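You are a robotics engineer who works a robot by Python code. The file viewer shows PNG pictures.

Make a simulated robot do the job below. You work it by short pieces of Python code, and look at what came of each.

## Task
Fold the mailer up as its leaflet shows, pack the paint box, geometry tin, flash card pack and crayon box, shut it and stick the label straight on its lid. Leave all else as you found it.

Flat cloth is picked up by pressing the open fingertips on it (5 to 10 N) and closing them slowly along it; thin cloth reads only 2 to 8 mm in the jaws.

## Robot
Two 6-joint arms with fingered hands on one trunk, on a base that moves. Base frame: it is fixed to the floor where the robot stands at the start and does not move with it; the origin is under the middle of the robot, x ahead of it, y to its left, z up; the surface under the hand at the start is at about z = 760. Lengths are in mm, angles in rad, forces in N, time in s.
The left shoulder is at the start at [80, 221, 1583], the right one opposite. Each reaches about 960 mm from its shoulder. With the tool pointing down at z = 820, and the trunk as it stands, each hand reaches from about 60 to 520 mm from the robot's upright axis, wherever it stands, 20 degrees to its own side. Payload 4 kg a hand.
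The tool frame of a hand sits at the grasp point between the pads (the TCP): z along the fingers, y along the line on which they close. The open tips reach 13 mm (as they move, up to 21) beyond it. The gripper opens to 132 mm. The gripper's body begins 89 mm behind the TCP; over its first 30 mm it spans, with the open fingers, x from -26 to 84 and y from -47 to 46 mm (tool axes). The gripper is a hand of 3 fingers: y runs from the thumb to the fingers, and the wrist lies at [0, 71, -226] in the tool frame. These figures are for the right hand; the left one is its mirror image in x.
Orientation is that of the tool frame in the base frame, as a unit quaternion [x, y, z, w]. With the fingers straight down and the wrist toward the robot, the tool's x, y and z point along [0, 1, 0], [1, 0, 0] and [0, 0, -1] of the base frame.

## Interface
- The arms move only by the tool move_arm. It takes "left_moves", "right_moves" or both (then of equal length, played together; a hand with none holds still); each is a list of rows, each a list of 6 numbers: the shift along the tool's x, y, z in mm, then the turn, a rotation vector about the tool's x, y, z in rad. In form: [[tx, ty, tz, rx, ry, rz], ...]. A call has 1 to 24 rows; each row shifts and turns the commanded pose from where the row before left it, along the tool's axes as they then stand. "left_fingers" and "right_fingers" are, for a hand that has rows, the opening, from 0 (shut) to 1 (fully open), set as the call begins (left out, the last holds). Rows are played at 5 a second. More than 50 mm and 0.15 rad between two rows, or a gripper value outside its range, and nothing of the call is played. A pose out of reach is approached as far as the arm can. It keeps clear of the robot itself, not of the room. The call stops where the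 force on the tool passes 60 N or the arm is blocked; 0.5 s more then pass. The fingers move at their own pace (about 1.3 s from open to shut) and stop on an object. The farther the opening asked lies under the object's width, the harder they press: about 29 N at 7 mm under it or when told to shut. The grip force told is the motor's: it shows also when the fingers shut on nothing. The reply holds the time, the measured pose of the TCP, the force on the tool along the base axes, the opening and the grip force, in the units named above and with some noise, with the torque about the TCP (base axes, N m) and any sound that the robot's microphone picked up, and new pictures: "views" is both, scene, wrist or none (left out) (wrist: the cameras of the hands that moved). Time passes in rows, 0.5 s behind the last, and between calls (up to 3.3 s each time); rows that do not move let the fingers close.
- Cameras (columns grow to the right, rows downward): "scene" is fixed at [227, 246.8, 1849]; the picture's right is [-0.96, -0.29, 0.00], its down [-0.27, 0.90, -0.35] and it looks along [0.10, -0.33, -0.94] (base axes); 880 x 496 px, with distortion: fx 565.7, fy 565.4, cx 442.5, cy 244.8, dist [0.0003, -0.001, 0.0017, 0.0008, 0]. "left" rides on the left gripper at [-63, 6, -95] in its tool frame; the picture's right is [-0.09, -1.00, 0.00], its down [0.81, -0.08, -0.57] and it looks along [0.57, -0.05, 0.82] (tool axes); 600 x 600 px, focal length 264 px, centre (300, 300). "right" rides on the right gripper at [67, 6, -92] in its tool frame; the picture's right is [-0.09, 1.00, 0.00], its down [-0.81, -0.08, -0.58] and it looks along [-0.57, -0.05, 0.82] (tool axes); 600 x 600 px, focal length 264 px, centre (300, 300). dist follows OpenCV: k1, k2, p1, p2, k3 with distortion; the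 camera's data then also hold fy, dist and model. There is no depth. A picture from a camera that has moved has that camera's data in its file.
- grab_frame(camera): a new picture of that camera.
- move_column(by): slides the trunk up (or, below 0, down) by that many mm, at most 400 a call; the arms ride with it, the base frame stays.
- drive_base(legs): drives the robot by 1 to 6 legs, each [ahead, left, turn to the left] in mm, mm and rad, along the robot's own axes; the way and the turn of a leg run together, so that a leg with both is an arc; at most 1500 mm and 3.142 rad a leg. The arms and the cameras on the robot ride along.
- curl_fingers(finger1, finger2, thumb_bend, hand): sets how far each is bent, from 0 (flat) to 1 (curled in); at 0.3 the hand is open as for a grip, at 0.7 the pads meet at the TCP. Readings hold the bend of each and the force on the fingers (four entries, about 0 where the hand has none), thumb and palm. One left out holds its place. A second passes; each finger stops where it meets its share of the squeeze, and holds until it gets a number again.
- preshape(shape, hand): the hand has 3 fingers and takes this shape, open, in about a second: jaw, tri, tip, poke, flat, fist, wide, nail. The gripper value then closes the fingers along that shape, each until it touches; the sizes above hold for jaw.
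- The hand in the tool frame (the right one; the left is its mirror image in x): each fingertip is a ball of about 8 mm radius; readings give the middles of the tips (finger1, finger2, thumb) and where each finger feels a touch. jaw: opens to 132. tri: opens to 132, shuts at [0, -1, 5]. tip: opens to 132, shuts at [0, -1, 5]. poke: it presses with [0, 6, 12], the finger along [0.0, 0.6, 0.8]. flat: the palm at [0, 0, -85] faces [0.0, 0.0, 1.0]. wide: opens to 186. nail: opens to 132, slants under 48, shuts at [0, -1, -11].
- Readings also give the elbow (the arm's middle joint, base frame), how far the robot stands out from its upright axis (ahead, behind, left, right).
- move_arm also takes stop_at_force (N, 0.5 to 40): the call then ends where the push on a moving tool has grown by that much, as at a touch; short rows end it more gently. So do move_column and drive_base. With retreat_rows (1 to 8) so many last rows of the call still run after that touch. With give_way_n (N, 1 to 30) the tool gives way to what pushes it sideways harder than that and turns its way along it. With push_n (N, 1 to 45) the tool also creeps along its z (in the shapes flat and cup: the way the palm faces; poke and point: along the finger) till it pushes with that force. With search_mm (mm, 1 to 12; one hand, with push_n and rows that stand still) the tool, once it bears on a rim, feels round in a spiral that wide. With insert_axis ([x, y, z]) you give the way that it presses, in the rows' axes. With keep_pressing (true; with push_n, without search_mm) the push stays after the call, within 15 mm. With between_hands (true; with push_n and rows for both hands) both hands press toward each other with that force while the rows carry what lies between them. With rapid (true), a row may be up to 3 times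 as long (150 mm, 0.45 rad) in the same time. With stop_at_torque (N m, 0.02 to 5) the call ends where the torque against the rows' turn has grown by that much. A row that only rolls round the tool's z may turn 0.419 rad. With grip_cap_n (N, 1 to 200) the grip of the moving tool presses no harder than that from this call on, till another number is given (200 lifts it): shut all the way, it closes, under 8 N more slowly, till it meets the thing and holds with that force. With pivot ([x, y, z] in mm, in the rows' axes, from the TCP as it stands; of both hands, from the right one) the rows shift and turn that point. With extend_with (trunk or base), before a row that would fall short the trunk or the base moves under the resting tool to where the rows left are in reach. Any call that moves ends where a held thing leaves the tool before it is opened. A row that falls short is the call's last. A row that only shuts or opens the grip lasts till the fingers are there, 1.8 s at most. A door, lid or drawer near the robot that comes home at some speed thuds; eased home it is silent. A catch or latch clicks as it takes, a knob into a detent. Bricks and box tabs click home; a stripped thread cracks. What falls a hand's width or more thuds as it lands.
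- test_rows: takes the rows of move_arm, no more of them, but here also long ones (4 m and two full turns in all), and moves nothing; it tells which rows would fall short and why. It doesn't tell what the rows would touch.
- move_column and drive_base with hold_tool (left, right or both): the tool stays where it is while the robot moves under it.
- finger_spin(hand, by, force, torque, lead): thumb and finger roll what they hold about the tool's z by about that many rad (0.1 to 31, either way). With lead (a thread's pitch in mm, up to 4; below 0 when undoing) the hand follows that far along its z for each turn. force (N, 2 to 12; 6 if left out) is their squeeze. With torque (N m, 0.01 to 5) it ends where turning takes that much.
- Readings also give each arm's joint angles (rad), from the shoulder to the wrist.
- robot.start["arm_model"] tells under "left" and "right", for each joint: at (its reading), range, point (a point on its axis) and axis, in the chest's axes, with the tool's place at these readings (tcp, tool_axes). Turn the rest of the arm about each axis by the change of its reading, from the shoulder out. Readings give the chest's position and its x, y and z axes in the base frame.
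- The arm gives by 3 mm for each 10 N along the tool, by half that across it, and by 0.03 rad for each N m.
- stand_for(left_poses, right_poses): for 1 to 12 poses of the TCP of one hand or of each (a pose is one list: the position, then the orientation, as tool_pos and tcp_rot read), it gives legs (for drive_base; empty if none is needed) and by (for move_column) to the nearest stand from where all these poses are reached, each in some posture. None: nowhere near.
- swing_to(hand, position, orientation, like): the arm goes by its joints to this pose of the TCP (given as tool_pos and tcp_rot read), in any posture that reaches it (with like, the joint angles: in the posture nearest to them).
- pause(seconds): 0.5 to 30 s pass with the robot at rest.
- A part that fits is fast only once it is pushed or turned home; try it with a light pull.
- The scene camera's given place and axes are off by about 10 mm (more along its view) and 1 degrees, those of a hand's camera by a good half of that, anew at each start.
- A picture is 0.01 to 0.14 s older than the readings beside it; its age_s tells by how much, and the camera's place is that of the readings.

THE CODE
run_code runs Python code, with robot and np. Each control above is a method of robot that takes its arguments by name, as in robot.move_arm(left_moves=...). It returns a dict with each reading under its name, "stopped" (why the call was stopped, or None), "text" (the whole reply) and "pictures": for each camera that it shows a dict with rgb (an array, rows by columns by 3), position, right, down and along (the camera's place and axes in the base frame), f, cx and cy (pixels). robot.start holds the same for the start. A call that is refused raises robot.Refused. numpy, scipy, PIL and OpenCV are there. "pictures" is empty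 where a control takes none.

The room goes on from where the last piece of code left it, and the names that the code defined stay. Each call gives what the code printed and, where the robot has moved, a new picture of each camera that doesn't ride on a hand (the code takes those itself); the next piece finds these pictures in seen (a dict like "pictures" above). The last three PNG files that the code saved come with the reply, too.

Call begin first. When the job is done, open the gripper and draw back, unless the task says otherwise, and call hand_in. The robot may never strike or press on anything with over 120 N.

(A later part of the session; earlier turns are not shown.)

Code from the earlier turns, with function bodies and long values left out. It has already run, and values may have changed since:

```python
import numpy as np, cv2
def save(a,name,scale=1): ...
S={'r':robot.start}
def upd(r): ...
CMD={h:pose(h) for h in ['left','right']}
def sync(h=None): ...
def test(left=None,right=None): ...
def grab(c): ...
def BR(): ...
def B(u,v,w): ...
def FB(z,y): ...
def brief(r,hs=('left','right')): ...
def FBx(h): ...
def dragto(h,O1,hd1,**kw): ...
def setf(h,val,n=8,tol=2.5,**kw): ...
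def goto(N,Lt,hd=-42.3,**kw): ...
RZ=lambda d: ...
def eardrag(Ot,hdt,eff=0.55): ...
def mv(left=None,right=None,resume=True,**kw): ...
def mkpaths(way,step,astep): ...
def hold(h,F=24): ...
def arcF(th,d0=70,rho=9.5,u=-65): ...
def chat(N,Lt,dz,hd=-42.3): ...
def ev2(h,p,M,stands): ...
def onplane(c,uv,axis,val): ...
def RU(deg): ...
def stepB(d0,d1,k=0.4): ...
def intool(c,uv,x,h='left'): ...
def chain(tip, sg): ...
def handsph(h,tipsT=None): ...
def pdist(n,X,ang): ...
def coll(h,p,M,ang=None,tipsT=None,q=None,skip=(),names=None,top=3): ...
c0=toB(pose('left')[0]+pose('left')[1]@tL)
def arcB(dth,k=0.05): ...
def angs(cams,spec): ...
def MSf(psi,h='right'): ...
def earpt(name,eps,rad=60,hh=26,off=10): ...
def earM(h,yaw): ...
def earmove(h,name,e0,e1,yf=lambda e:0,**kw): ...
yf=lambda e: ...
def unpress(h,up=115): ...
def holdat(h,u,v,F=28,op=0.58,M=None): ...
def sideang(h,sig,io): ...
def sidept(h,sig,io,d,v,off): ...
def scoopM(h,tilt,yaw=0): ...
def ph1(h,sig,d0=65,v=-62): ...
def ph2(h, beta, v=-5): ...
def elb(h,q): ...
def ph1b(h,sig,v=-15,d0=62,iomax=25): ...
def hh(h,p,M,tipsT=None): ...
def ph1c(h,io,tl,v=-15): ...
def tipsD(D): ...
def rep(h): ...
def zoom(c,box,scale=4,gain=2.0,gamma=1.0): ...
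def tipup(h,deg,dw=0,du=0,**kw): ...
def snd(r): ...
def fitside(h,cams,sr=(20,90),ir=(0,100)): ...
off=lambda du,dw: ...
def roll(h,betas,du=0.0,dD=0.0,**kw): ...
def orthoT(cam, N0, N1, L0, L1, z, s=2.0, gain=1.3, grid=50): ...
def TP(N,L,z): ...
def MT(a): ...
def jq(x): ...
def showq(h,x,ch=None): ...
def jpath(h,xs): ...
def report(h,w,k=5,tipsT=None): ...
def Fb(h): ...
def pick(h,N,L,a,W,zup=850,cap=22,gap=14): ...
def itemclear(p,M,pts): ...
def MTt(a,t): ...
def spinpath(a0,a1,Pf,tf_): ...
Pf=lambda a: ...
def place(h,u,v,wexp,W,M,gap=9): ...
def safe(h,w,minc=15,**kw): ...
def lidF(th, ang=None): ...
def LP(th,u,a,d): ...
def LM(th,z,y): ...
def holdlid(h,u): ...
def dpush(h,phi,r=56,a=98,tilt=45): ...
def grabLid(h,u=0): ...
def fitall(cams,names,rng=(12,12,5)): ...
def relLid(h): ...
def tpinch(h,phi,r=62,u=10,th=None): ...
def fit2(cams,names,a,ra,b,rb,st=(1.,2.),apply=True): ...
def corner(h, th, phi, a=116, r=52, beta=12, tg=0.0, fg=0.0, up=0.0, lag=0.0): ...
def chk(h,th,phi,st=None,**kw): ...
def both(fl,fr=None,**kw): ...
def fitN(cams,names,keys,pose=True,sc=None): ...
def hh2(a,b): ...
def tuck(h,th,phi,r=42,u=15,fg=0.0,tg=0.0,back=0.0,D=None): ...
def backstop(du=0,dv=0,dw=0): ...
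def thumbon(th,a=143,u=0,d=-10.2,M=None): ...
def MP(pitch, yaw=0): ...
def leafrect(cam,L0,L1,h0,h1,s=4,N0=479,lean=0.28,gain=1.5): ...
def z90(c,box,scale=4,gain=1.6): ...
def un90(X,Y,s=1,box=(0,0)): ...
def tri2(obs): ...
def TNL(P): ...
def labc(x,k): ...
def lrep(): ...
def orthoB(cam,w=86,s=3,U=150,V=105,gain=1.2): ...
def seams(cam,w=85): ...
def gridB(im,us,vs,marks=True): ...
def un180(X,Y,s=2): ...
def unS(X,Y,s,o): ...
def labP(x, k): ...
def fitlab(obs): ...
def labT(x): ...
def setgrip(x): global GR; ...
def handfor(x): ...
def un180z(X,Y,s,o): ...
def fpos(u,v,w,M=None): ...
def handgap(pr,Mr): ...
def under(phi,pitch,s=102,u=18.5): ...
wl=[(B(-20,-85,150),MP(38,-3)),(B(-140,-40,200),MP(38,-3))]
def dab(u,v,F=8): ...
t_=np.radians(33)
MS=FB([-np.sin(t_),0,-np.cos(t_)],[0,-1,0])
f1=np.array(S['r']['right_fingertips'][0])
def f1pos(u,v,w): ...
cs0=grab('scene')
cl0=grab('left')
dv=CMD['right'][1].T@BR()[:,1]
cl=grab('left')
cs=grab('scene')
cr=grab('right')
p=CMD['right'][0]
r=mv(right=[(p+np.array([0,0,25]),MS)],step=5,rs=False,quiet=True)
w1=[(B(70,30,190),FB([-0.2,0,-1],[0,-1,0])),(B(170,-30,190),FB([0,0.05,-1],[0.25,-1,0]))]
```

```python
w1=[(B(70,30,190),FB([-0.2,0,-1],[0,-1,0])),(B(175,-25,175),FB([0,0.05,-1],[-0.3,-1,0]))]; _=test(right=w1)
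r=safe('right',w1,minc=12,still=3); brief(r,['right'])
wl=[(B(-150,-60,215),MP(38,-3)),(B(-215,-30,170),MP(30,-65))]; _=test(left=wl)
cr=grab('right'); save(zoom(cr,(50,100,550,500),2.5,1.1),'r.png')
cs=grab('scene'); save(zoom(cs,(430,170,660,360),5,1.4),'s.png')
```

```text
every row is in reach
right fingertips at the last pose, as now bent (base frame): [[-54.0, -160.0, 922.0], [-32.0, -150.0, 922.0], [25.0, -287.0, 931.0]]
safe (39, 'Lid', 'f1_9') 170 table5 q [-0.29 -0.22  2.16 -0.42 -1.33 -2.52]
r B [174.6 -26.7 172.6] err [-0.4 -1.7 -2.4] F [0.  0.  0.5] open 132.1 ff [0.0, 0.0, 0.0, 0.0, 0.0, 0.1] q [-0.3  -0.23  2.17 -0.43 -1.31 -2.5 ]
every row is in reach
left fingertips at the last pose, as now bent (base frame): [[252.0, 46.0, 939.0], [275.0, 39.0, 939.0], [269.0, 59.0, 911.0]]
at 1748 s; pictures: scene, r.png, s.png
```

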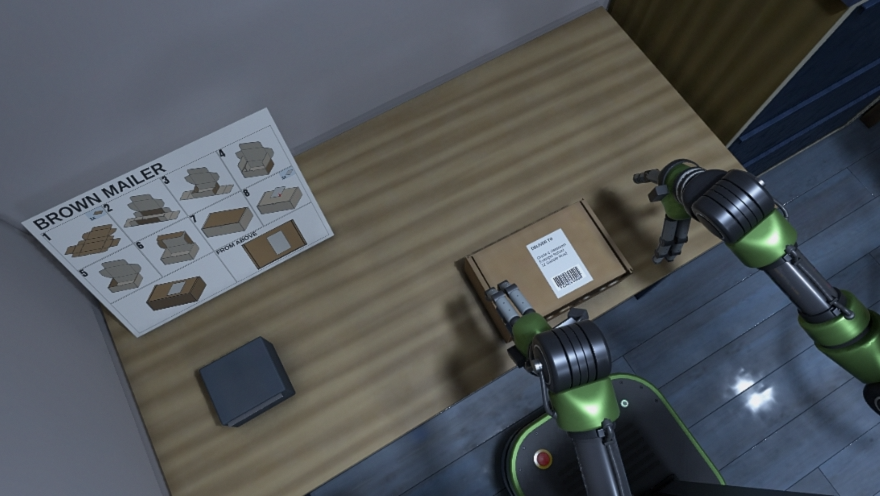

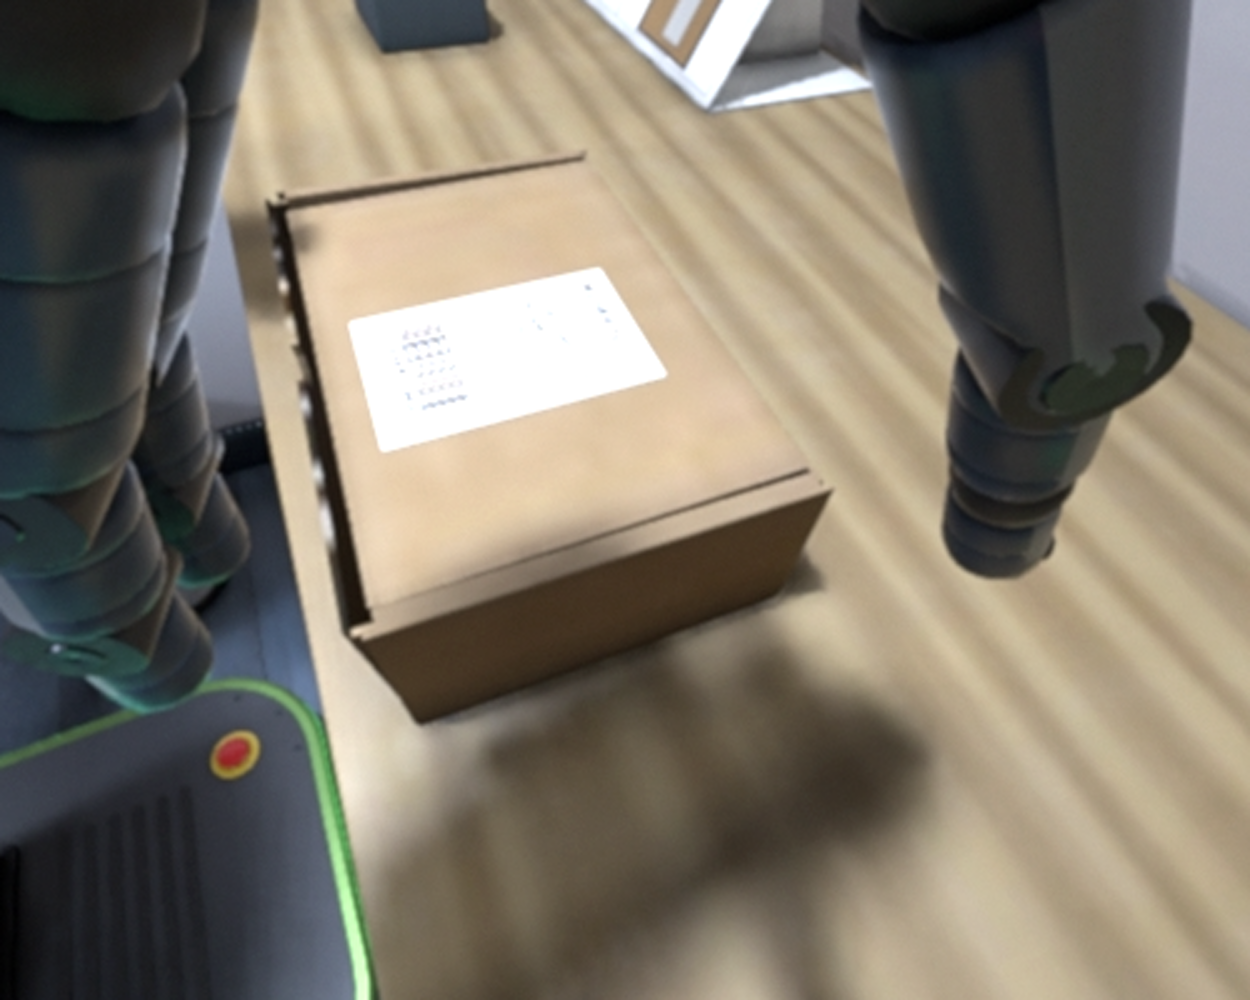

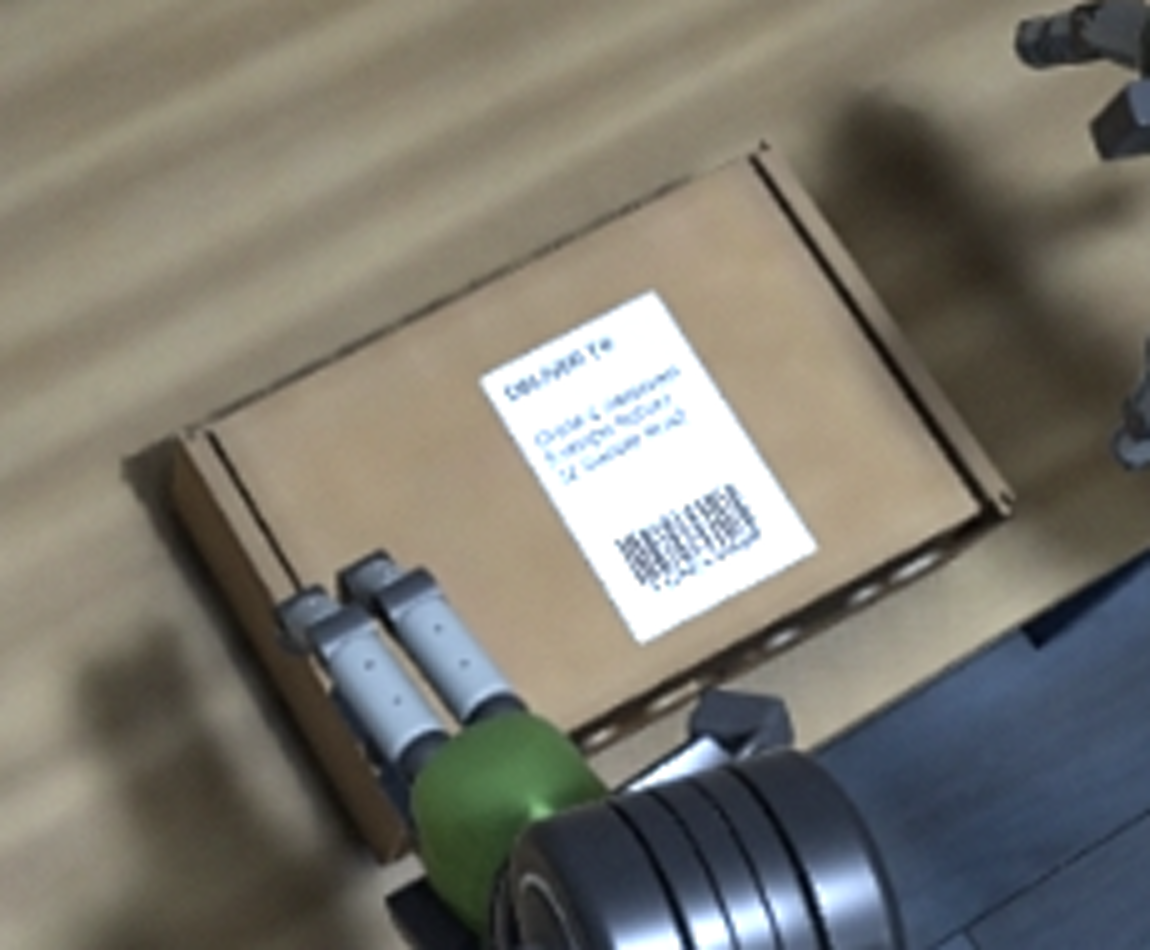

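```python
r=safe('left',wl,minc=25,still=3); setf('left',1.0)
cl=grab('left'); save(z90(cl,(0,0,600,600),2,1.3),'b.png')
cs=grab('scene'); im,us,vs=orthoB(cs,w=82.5,gain=1.0); print('seams',seams(cs))
g=im.astype(float); mask=((g[...,2]-g[...,0])>-12)&(g.mean(2)>150)
n,lab,st,cen=cv2.connectedComponentsWithStats(cv2.morphologyEx(mask.astype(np.uint8),cv2.MORPH_CLOSE,np.ones((9,9))))
k=1+st[1:,4].argmax(); mk=(lab==k)
rows=np.where(mk.any(1))[0][15:-15]; Lf=np.array([us[np.where(mk[i])[0][[0,-1]]] for i in rows])
print('label u',Lf.mean(0).round(1),'v',vs[np.where(mk.any(1))[0][[0,-1]]].round(1),'edge angles',[np.degrees(np.polyfit(vs[rows],Lf[:,j],1)[0]).round(2) for j in (0,1)])
save(gridB(im,us,vs),'o.png')
```

```text
safe (100, 'PL', 'th_7') 171 table4 q [ 0.45 -0.1   1.9   0.36 -1.79 -1.51]
fingers left 131.8 0.1 [0.0, 0.0, 0.1, 0.0, 0.0, 0.0]
seams [(-119.4, -0.1, 132), (118.9, -0.02, 132)]
label u [-19.6  56.6] v [ 52.3 -62.7] edge angles [np.float64(0.37), np.float64(0.34)]
at 1754 s; pictures: scene, b.png, o.png
```

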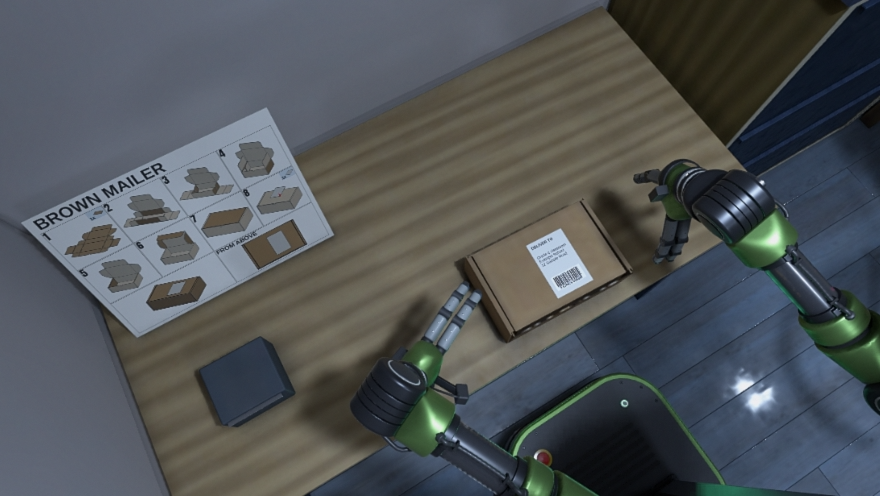

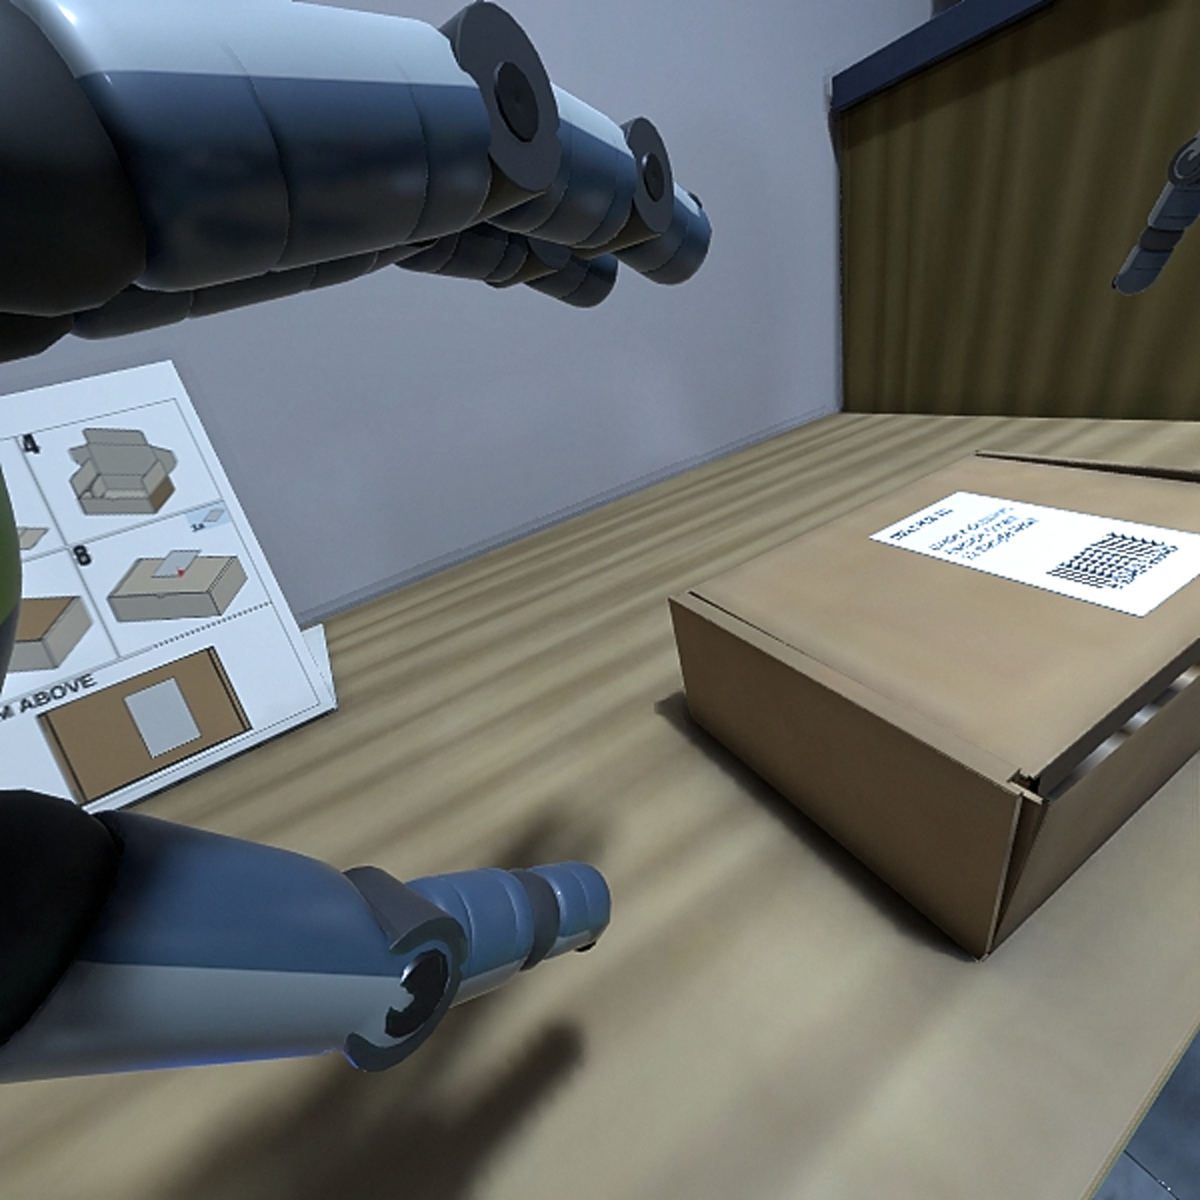

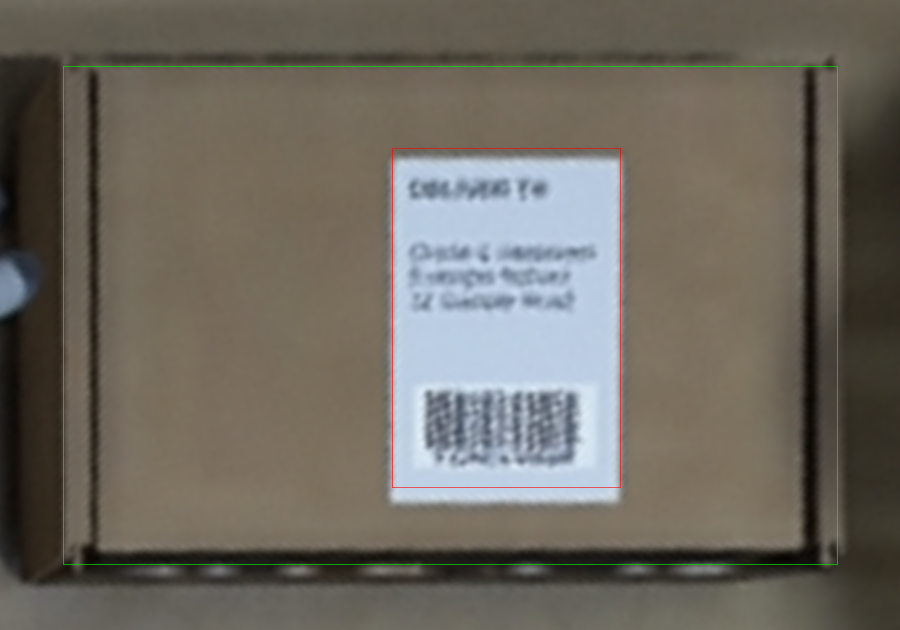

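```python
cA_=grab('scene')
wl=[(B(-260,-30,270),MP(35,-50))]; wr=[(B(230,-30,290),FB([0,0.05,-1],[-0.45,-1,0]))]
_=test(left=wl,right=wr)
r=safe('left',wl,minc=25); r=safe('right',wr,minc=25,still=2)
r=upd(robot.pause(seconds=15)); brief(r); print(snd(r))
cs=grab('scene')
save(np.vstack([gridB(*orthoB(cA_,w=82.5,gain=1.3)),gridB(*orthoB(cs,w=82.5,gain=1.3))]),'o.png')
c0=robot.start['pictures']['scene']['rgb']
save(np.vstack([c0,cs['rgb']]),'cmp.png')
```

```text
left hand would fall short: row 1 (row 1: joint 5 at its end (1 is at the shoulder); short by 19.0 mm and 0.052 rad; the last pose is in reach with the trunk moved by 50.0 mm; with extend_with the robot looks for a place from which the rows are in reach)
left fingertips at the last pose, as now bent (base frame): [[286.0, 40.0, 1086.0], [310.0, 39.0, 1086.0], [301.0, 125.0, 964.0]]
right fingertips at the last pose, as now bent (base frame): [[-89.0, -189.0, 1037.0], [-66.0, -182.0, 1037.0], [-28.0, -325.0, 1046.0]]
IK FAIL left 4 5 [ 300.   85. 1029.] 4.7 0.044 [ 0.51 -0.08  2.2   0.3  -2.01 -1.24]
Traceback (most recent call last):
  File "code249", line 4, in <module>
    r=safe('left',wl,minc=25); r=safe('right',wr,minc=25,still=2)
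  File "code166", line 4, in safe
    assert qs is not None
           ^^^^^^^^^^^^^^
AssertionError
at 1754 s; pictures: scene
```

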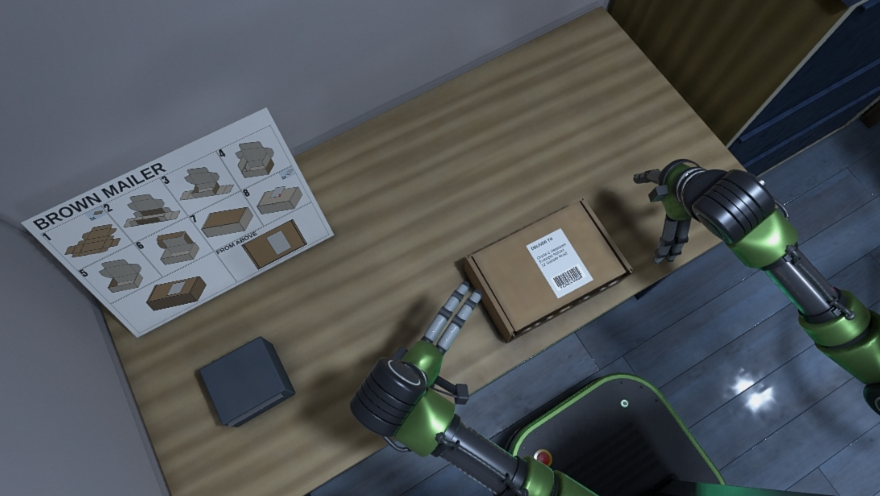

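```python
r=upd(robot.move_column(by=135)); sync(); brief(r)
r=upd(robot.pause(seconds=15)); print(snd(r),r['stopped'])
cs=grab('scene')
save(np.vstack([gridB(*orthoB(cA_,w=82.5,gain=1.3)),gridB(*orthoB(cs,w=82.5,gain=1.3))]),'o.png')
c0=robot.start['pictures']['scene']['rgb']
save(np.vstack([c0,cs['rgb']]),'cmp.png')
```

```text
l B [-215.3  -30.5  303.8] err [0. 0. 0.] F [-0.1  0.3  0.3] open 131.8 ff [0.1, 0.0, 0.0, 0.1, 0.0, 0.0] q [ 0.46 -0.11  1.9   0.36 -1.78 -1.52]
r B [174.3 -26.  306.7] err [0. 0. 0.] F [-0.3 -0.   0.2] open 132.1 ff [0.0, 0.0, 0.0, 0.0, 0.1, 0.0] q [-0.29 -0.23  2.17 -0.43 -1.31 -2.5 ]
None None
at 1771 s; pictures: scene, o.png, cmp.png
```

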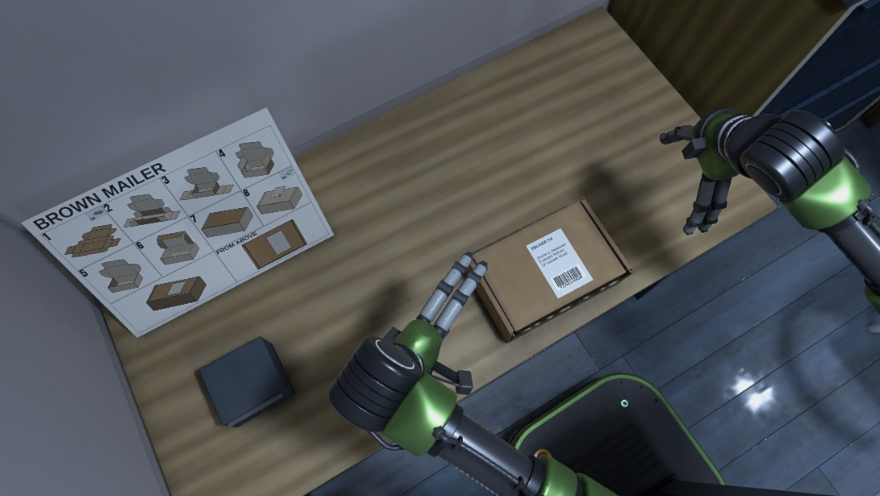

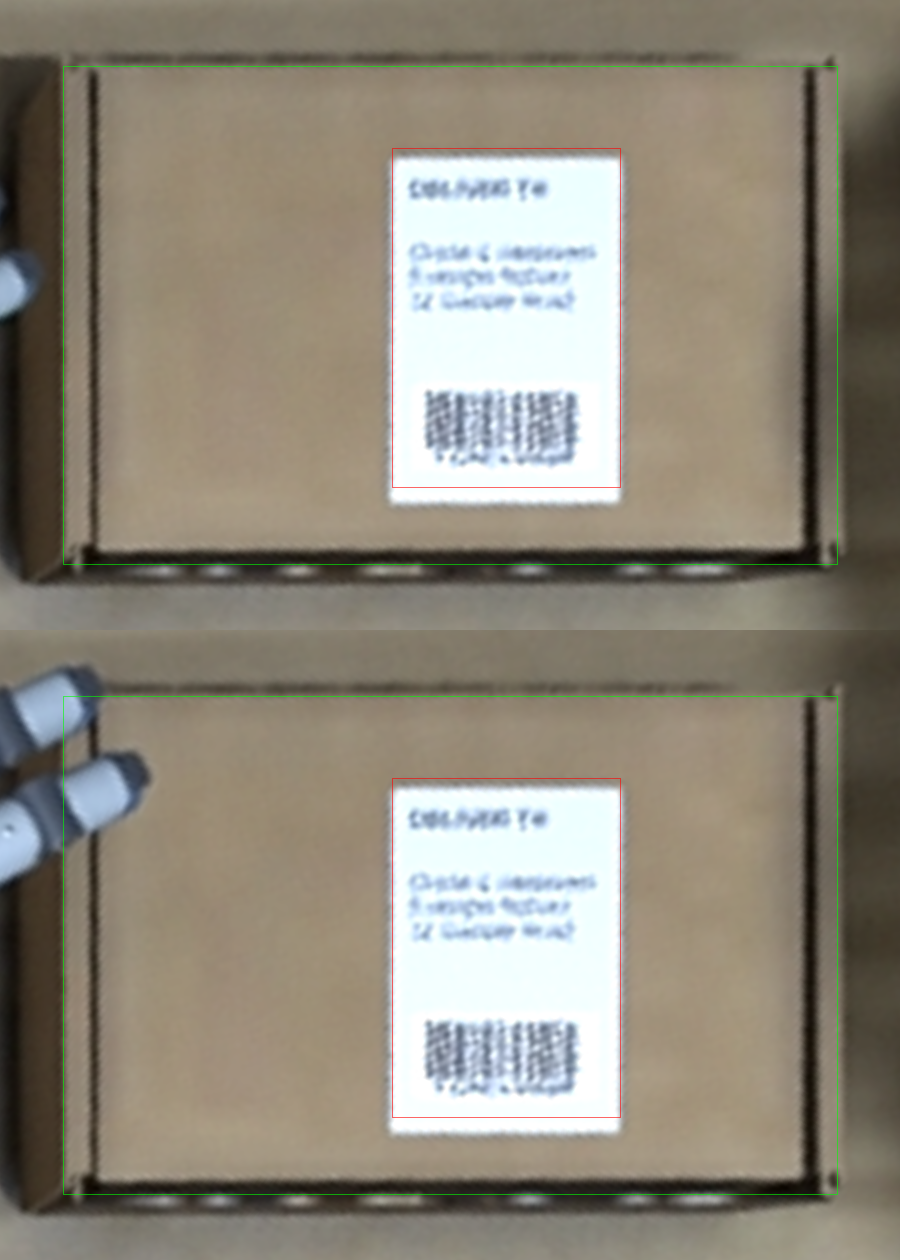

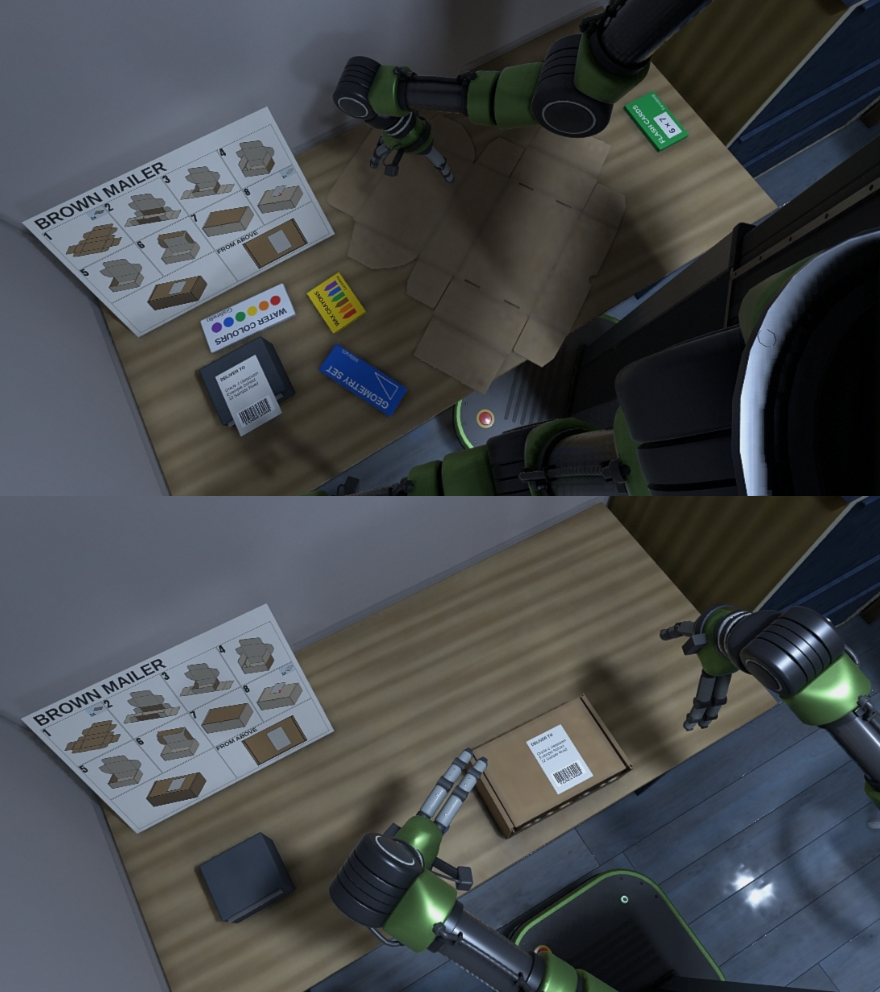

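Request:
hand_in()

```text
Handed in.
```

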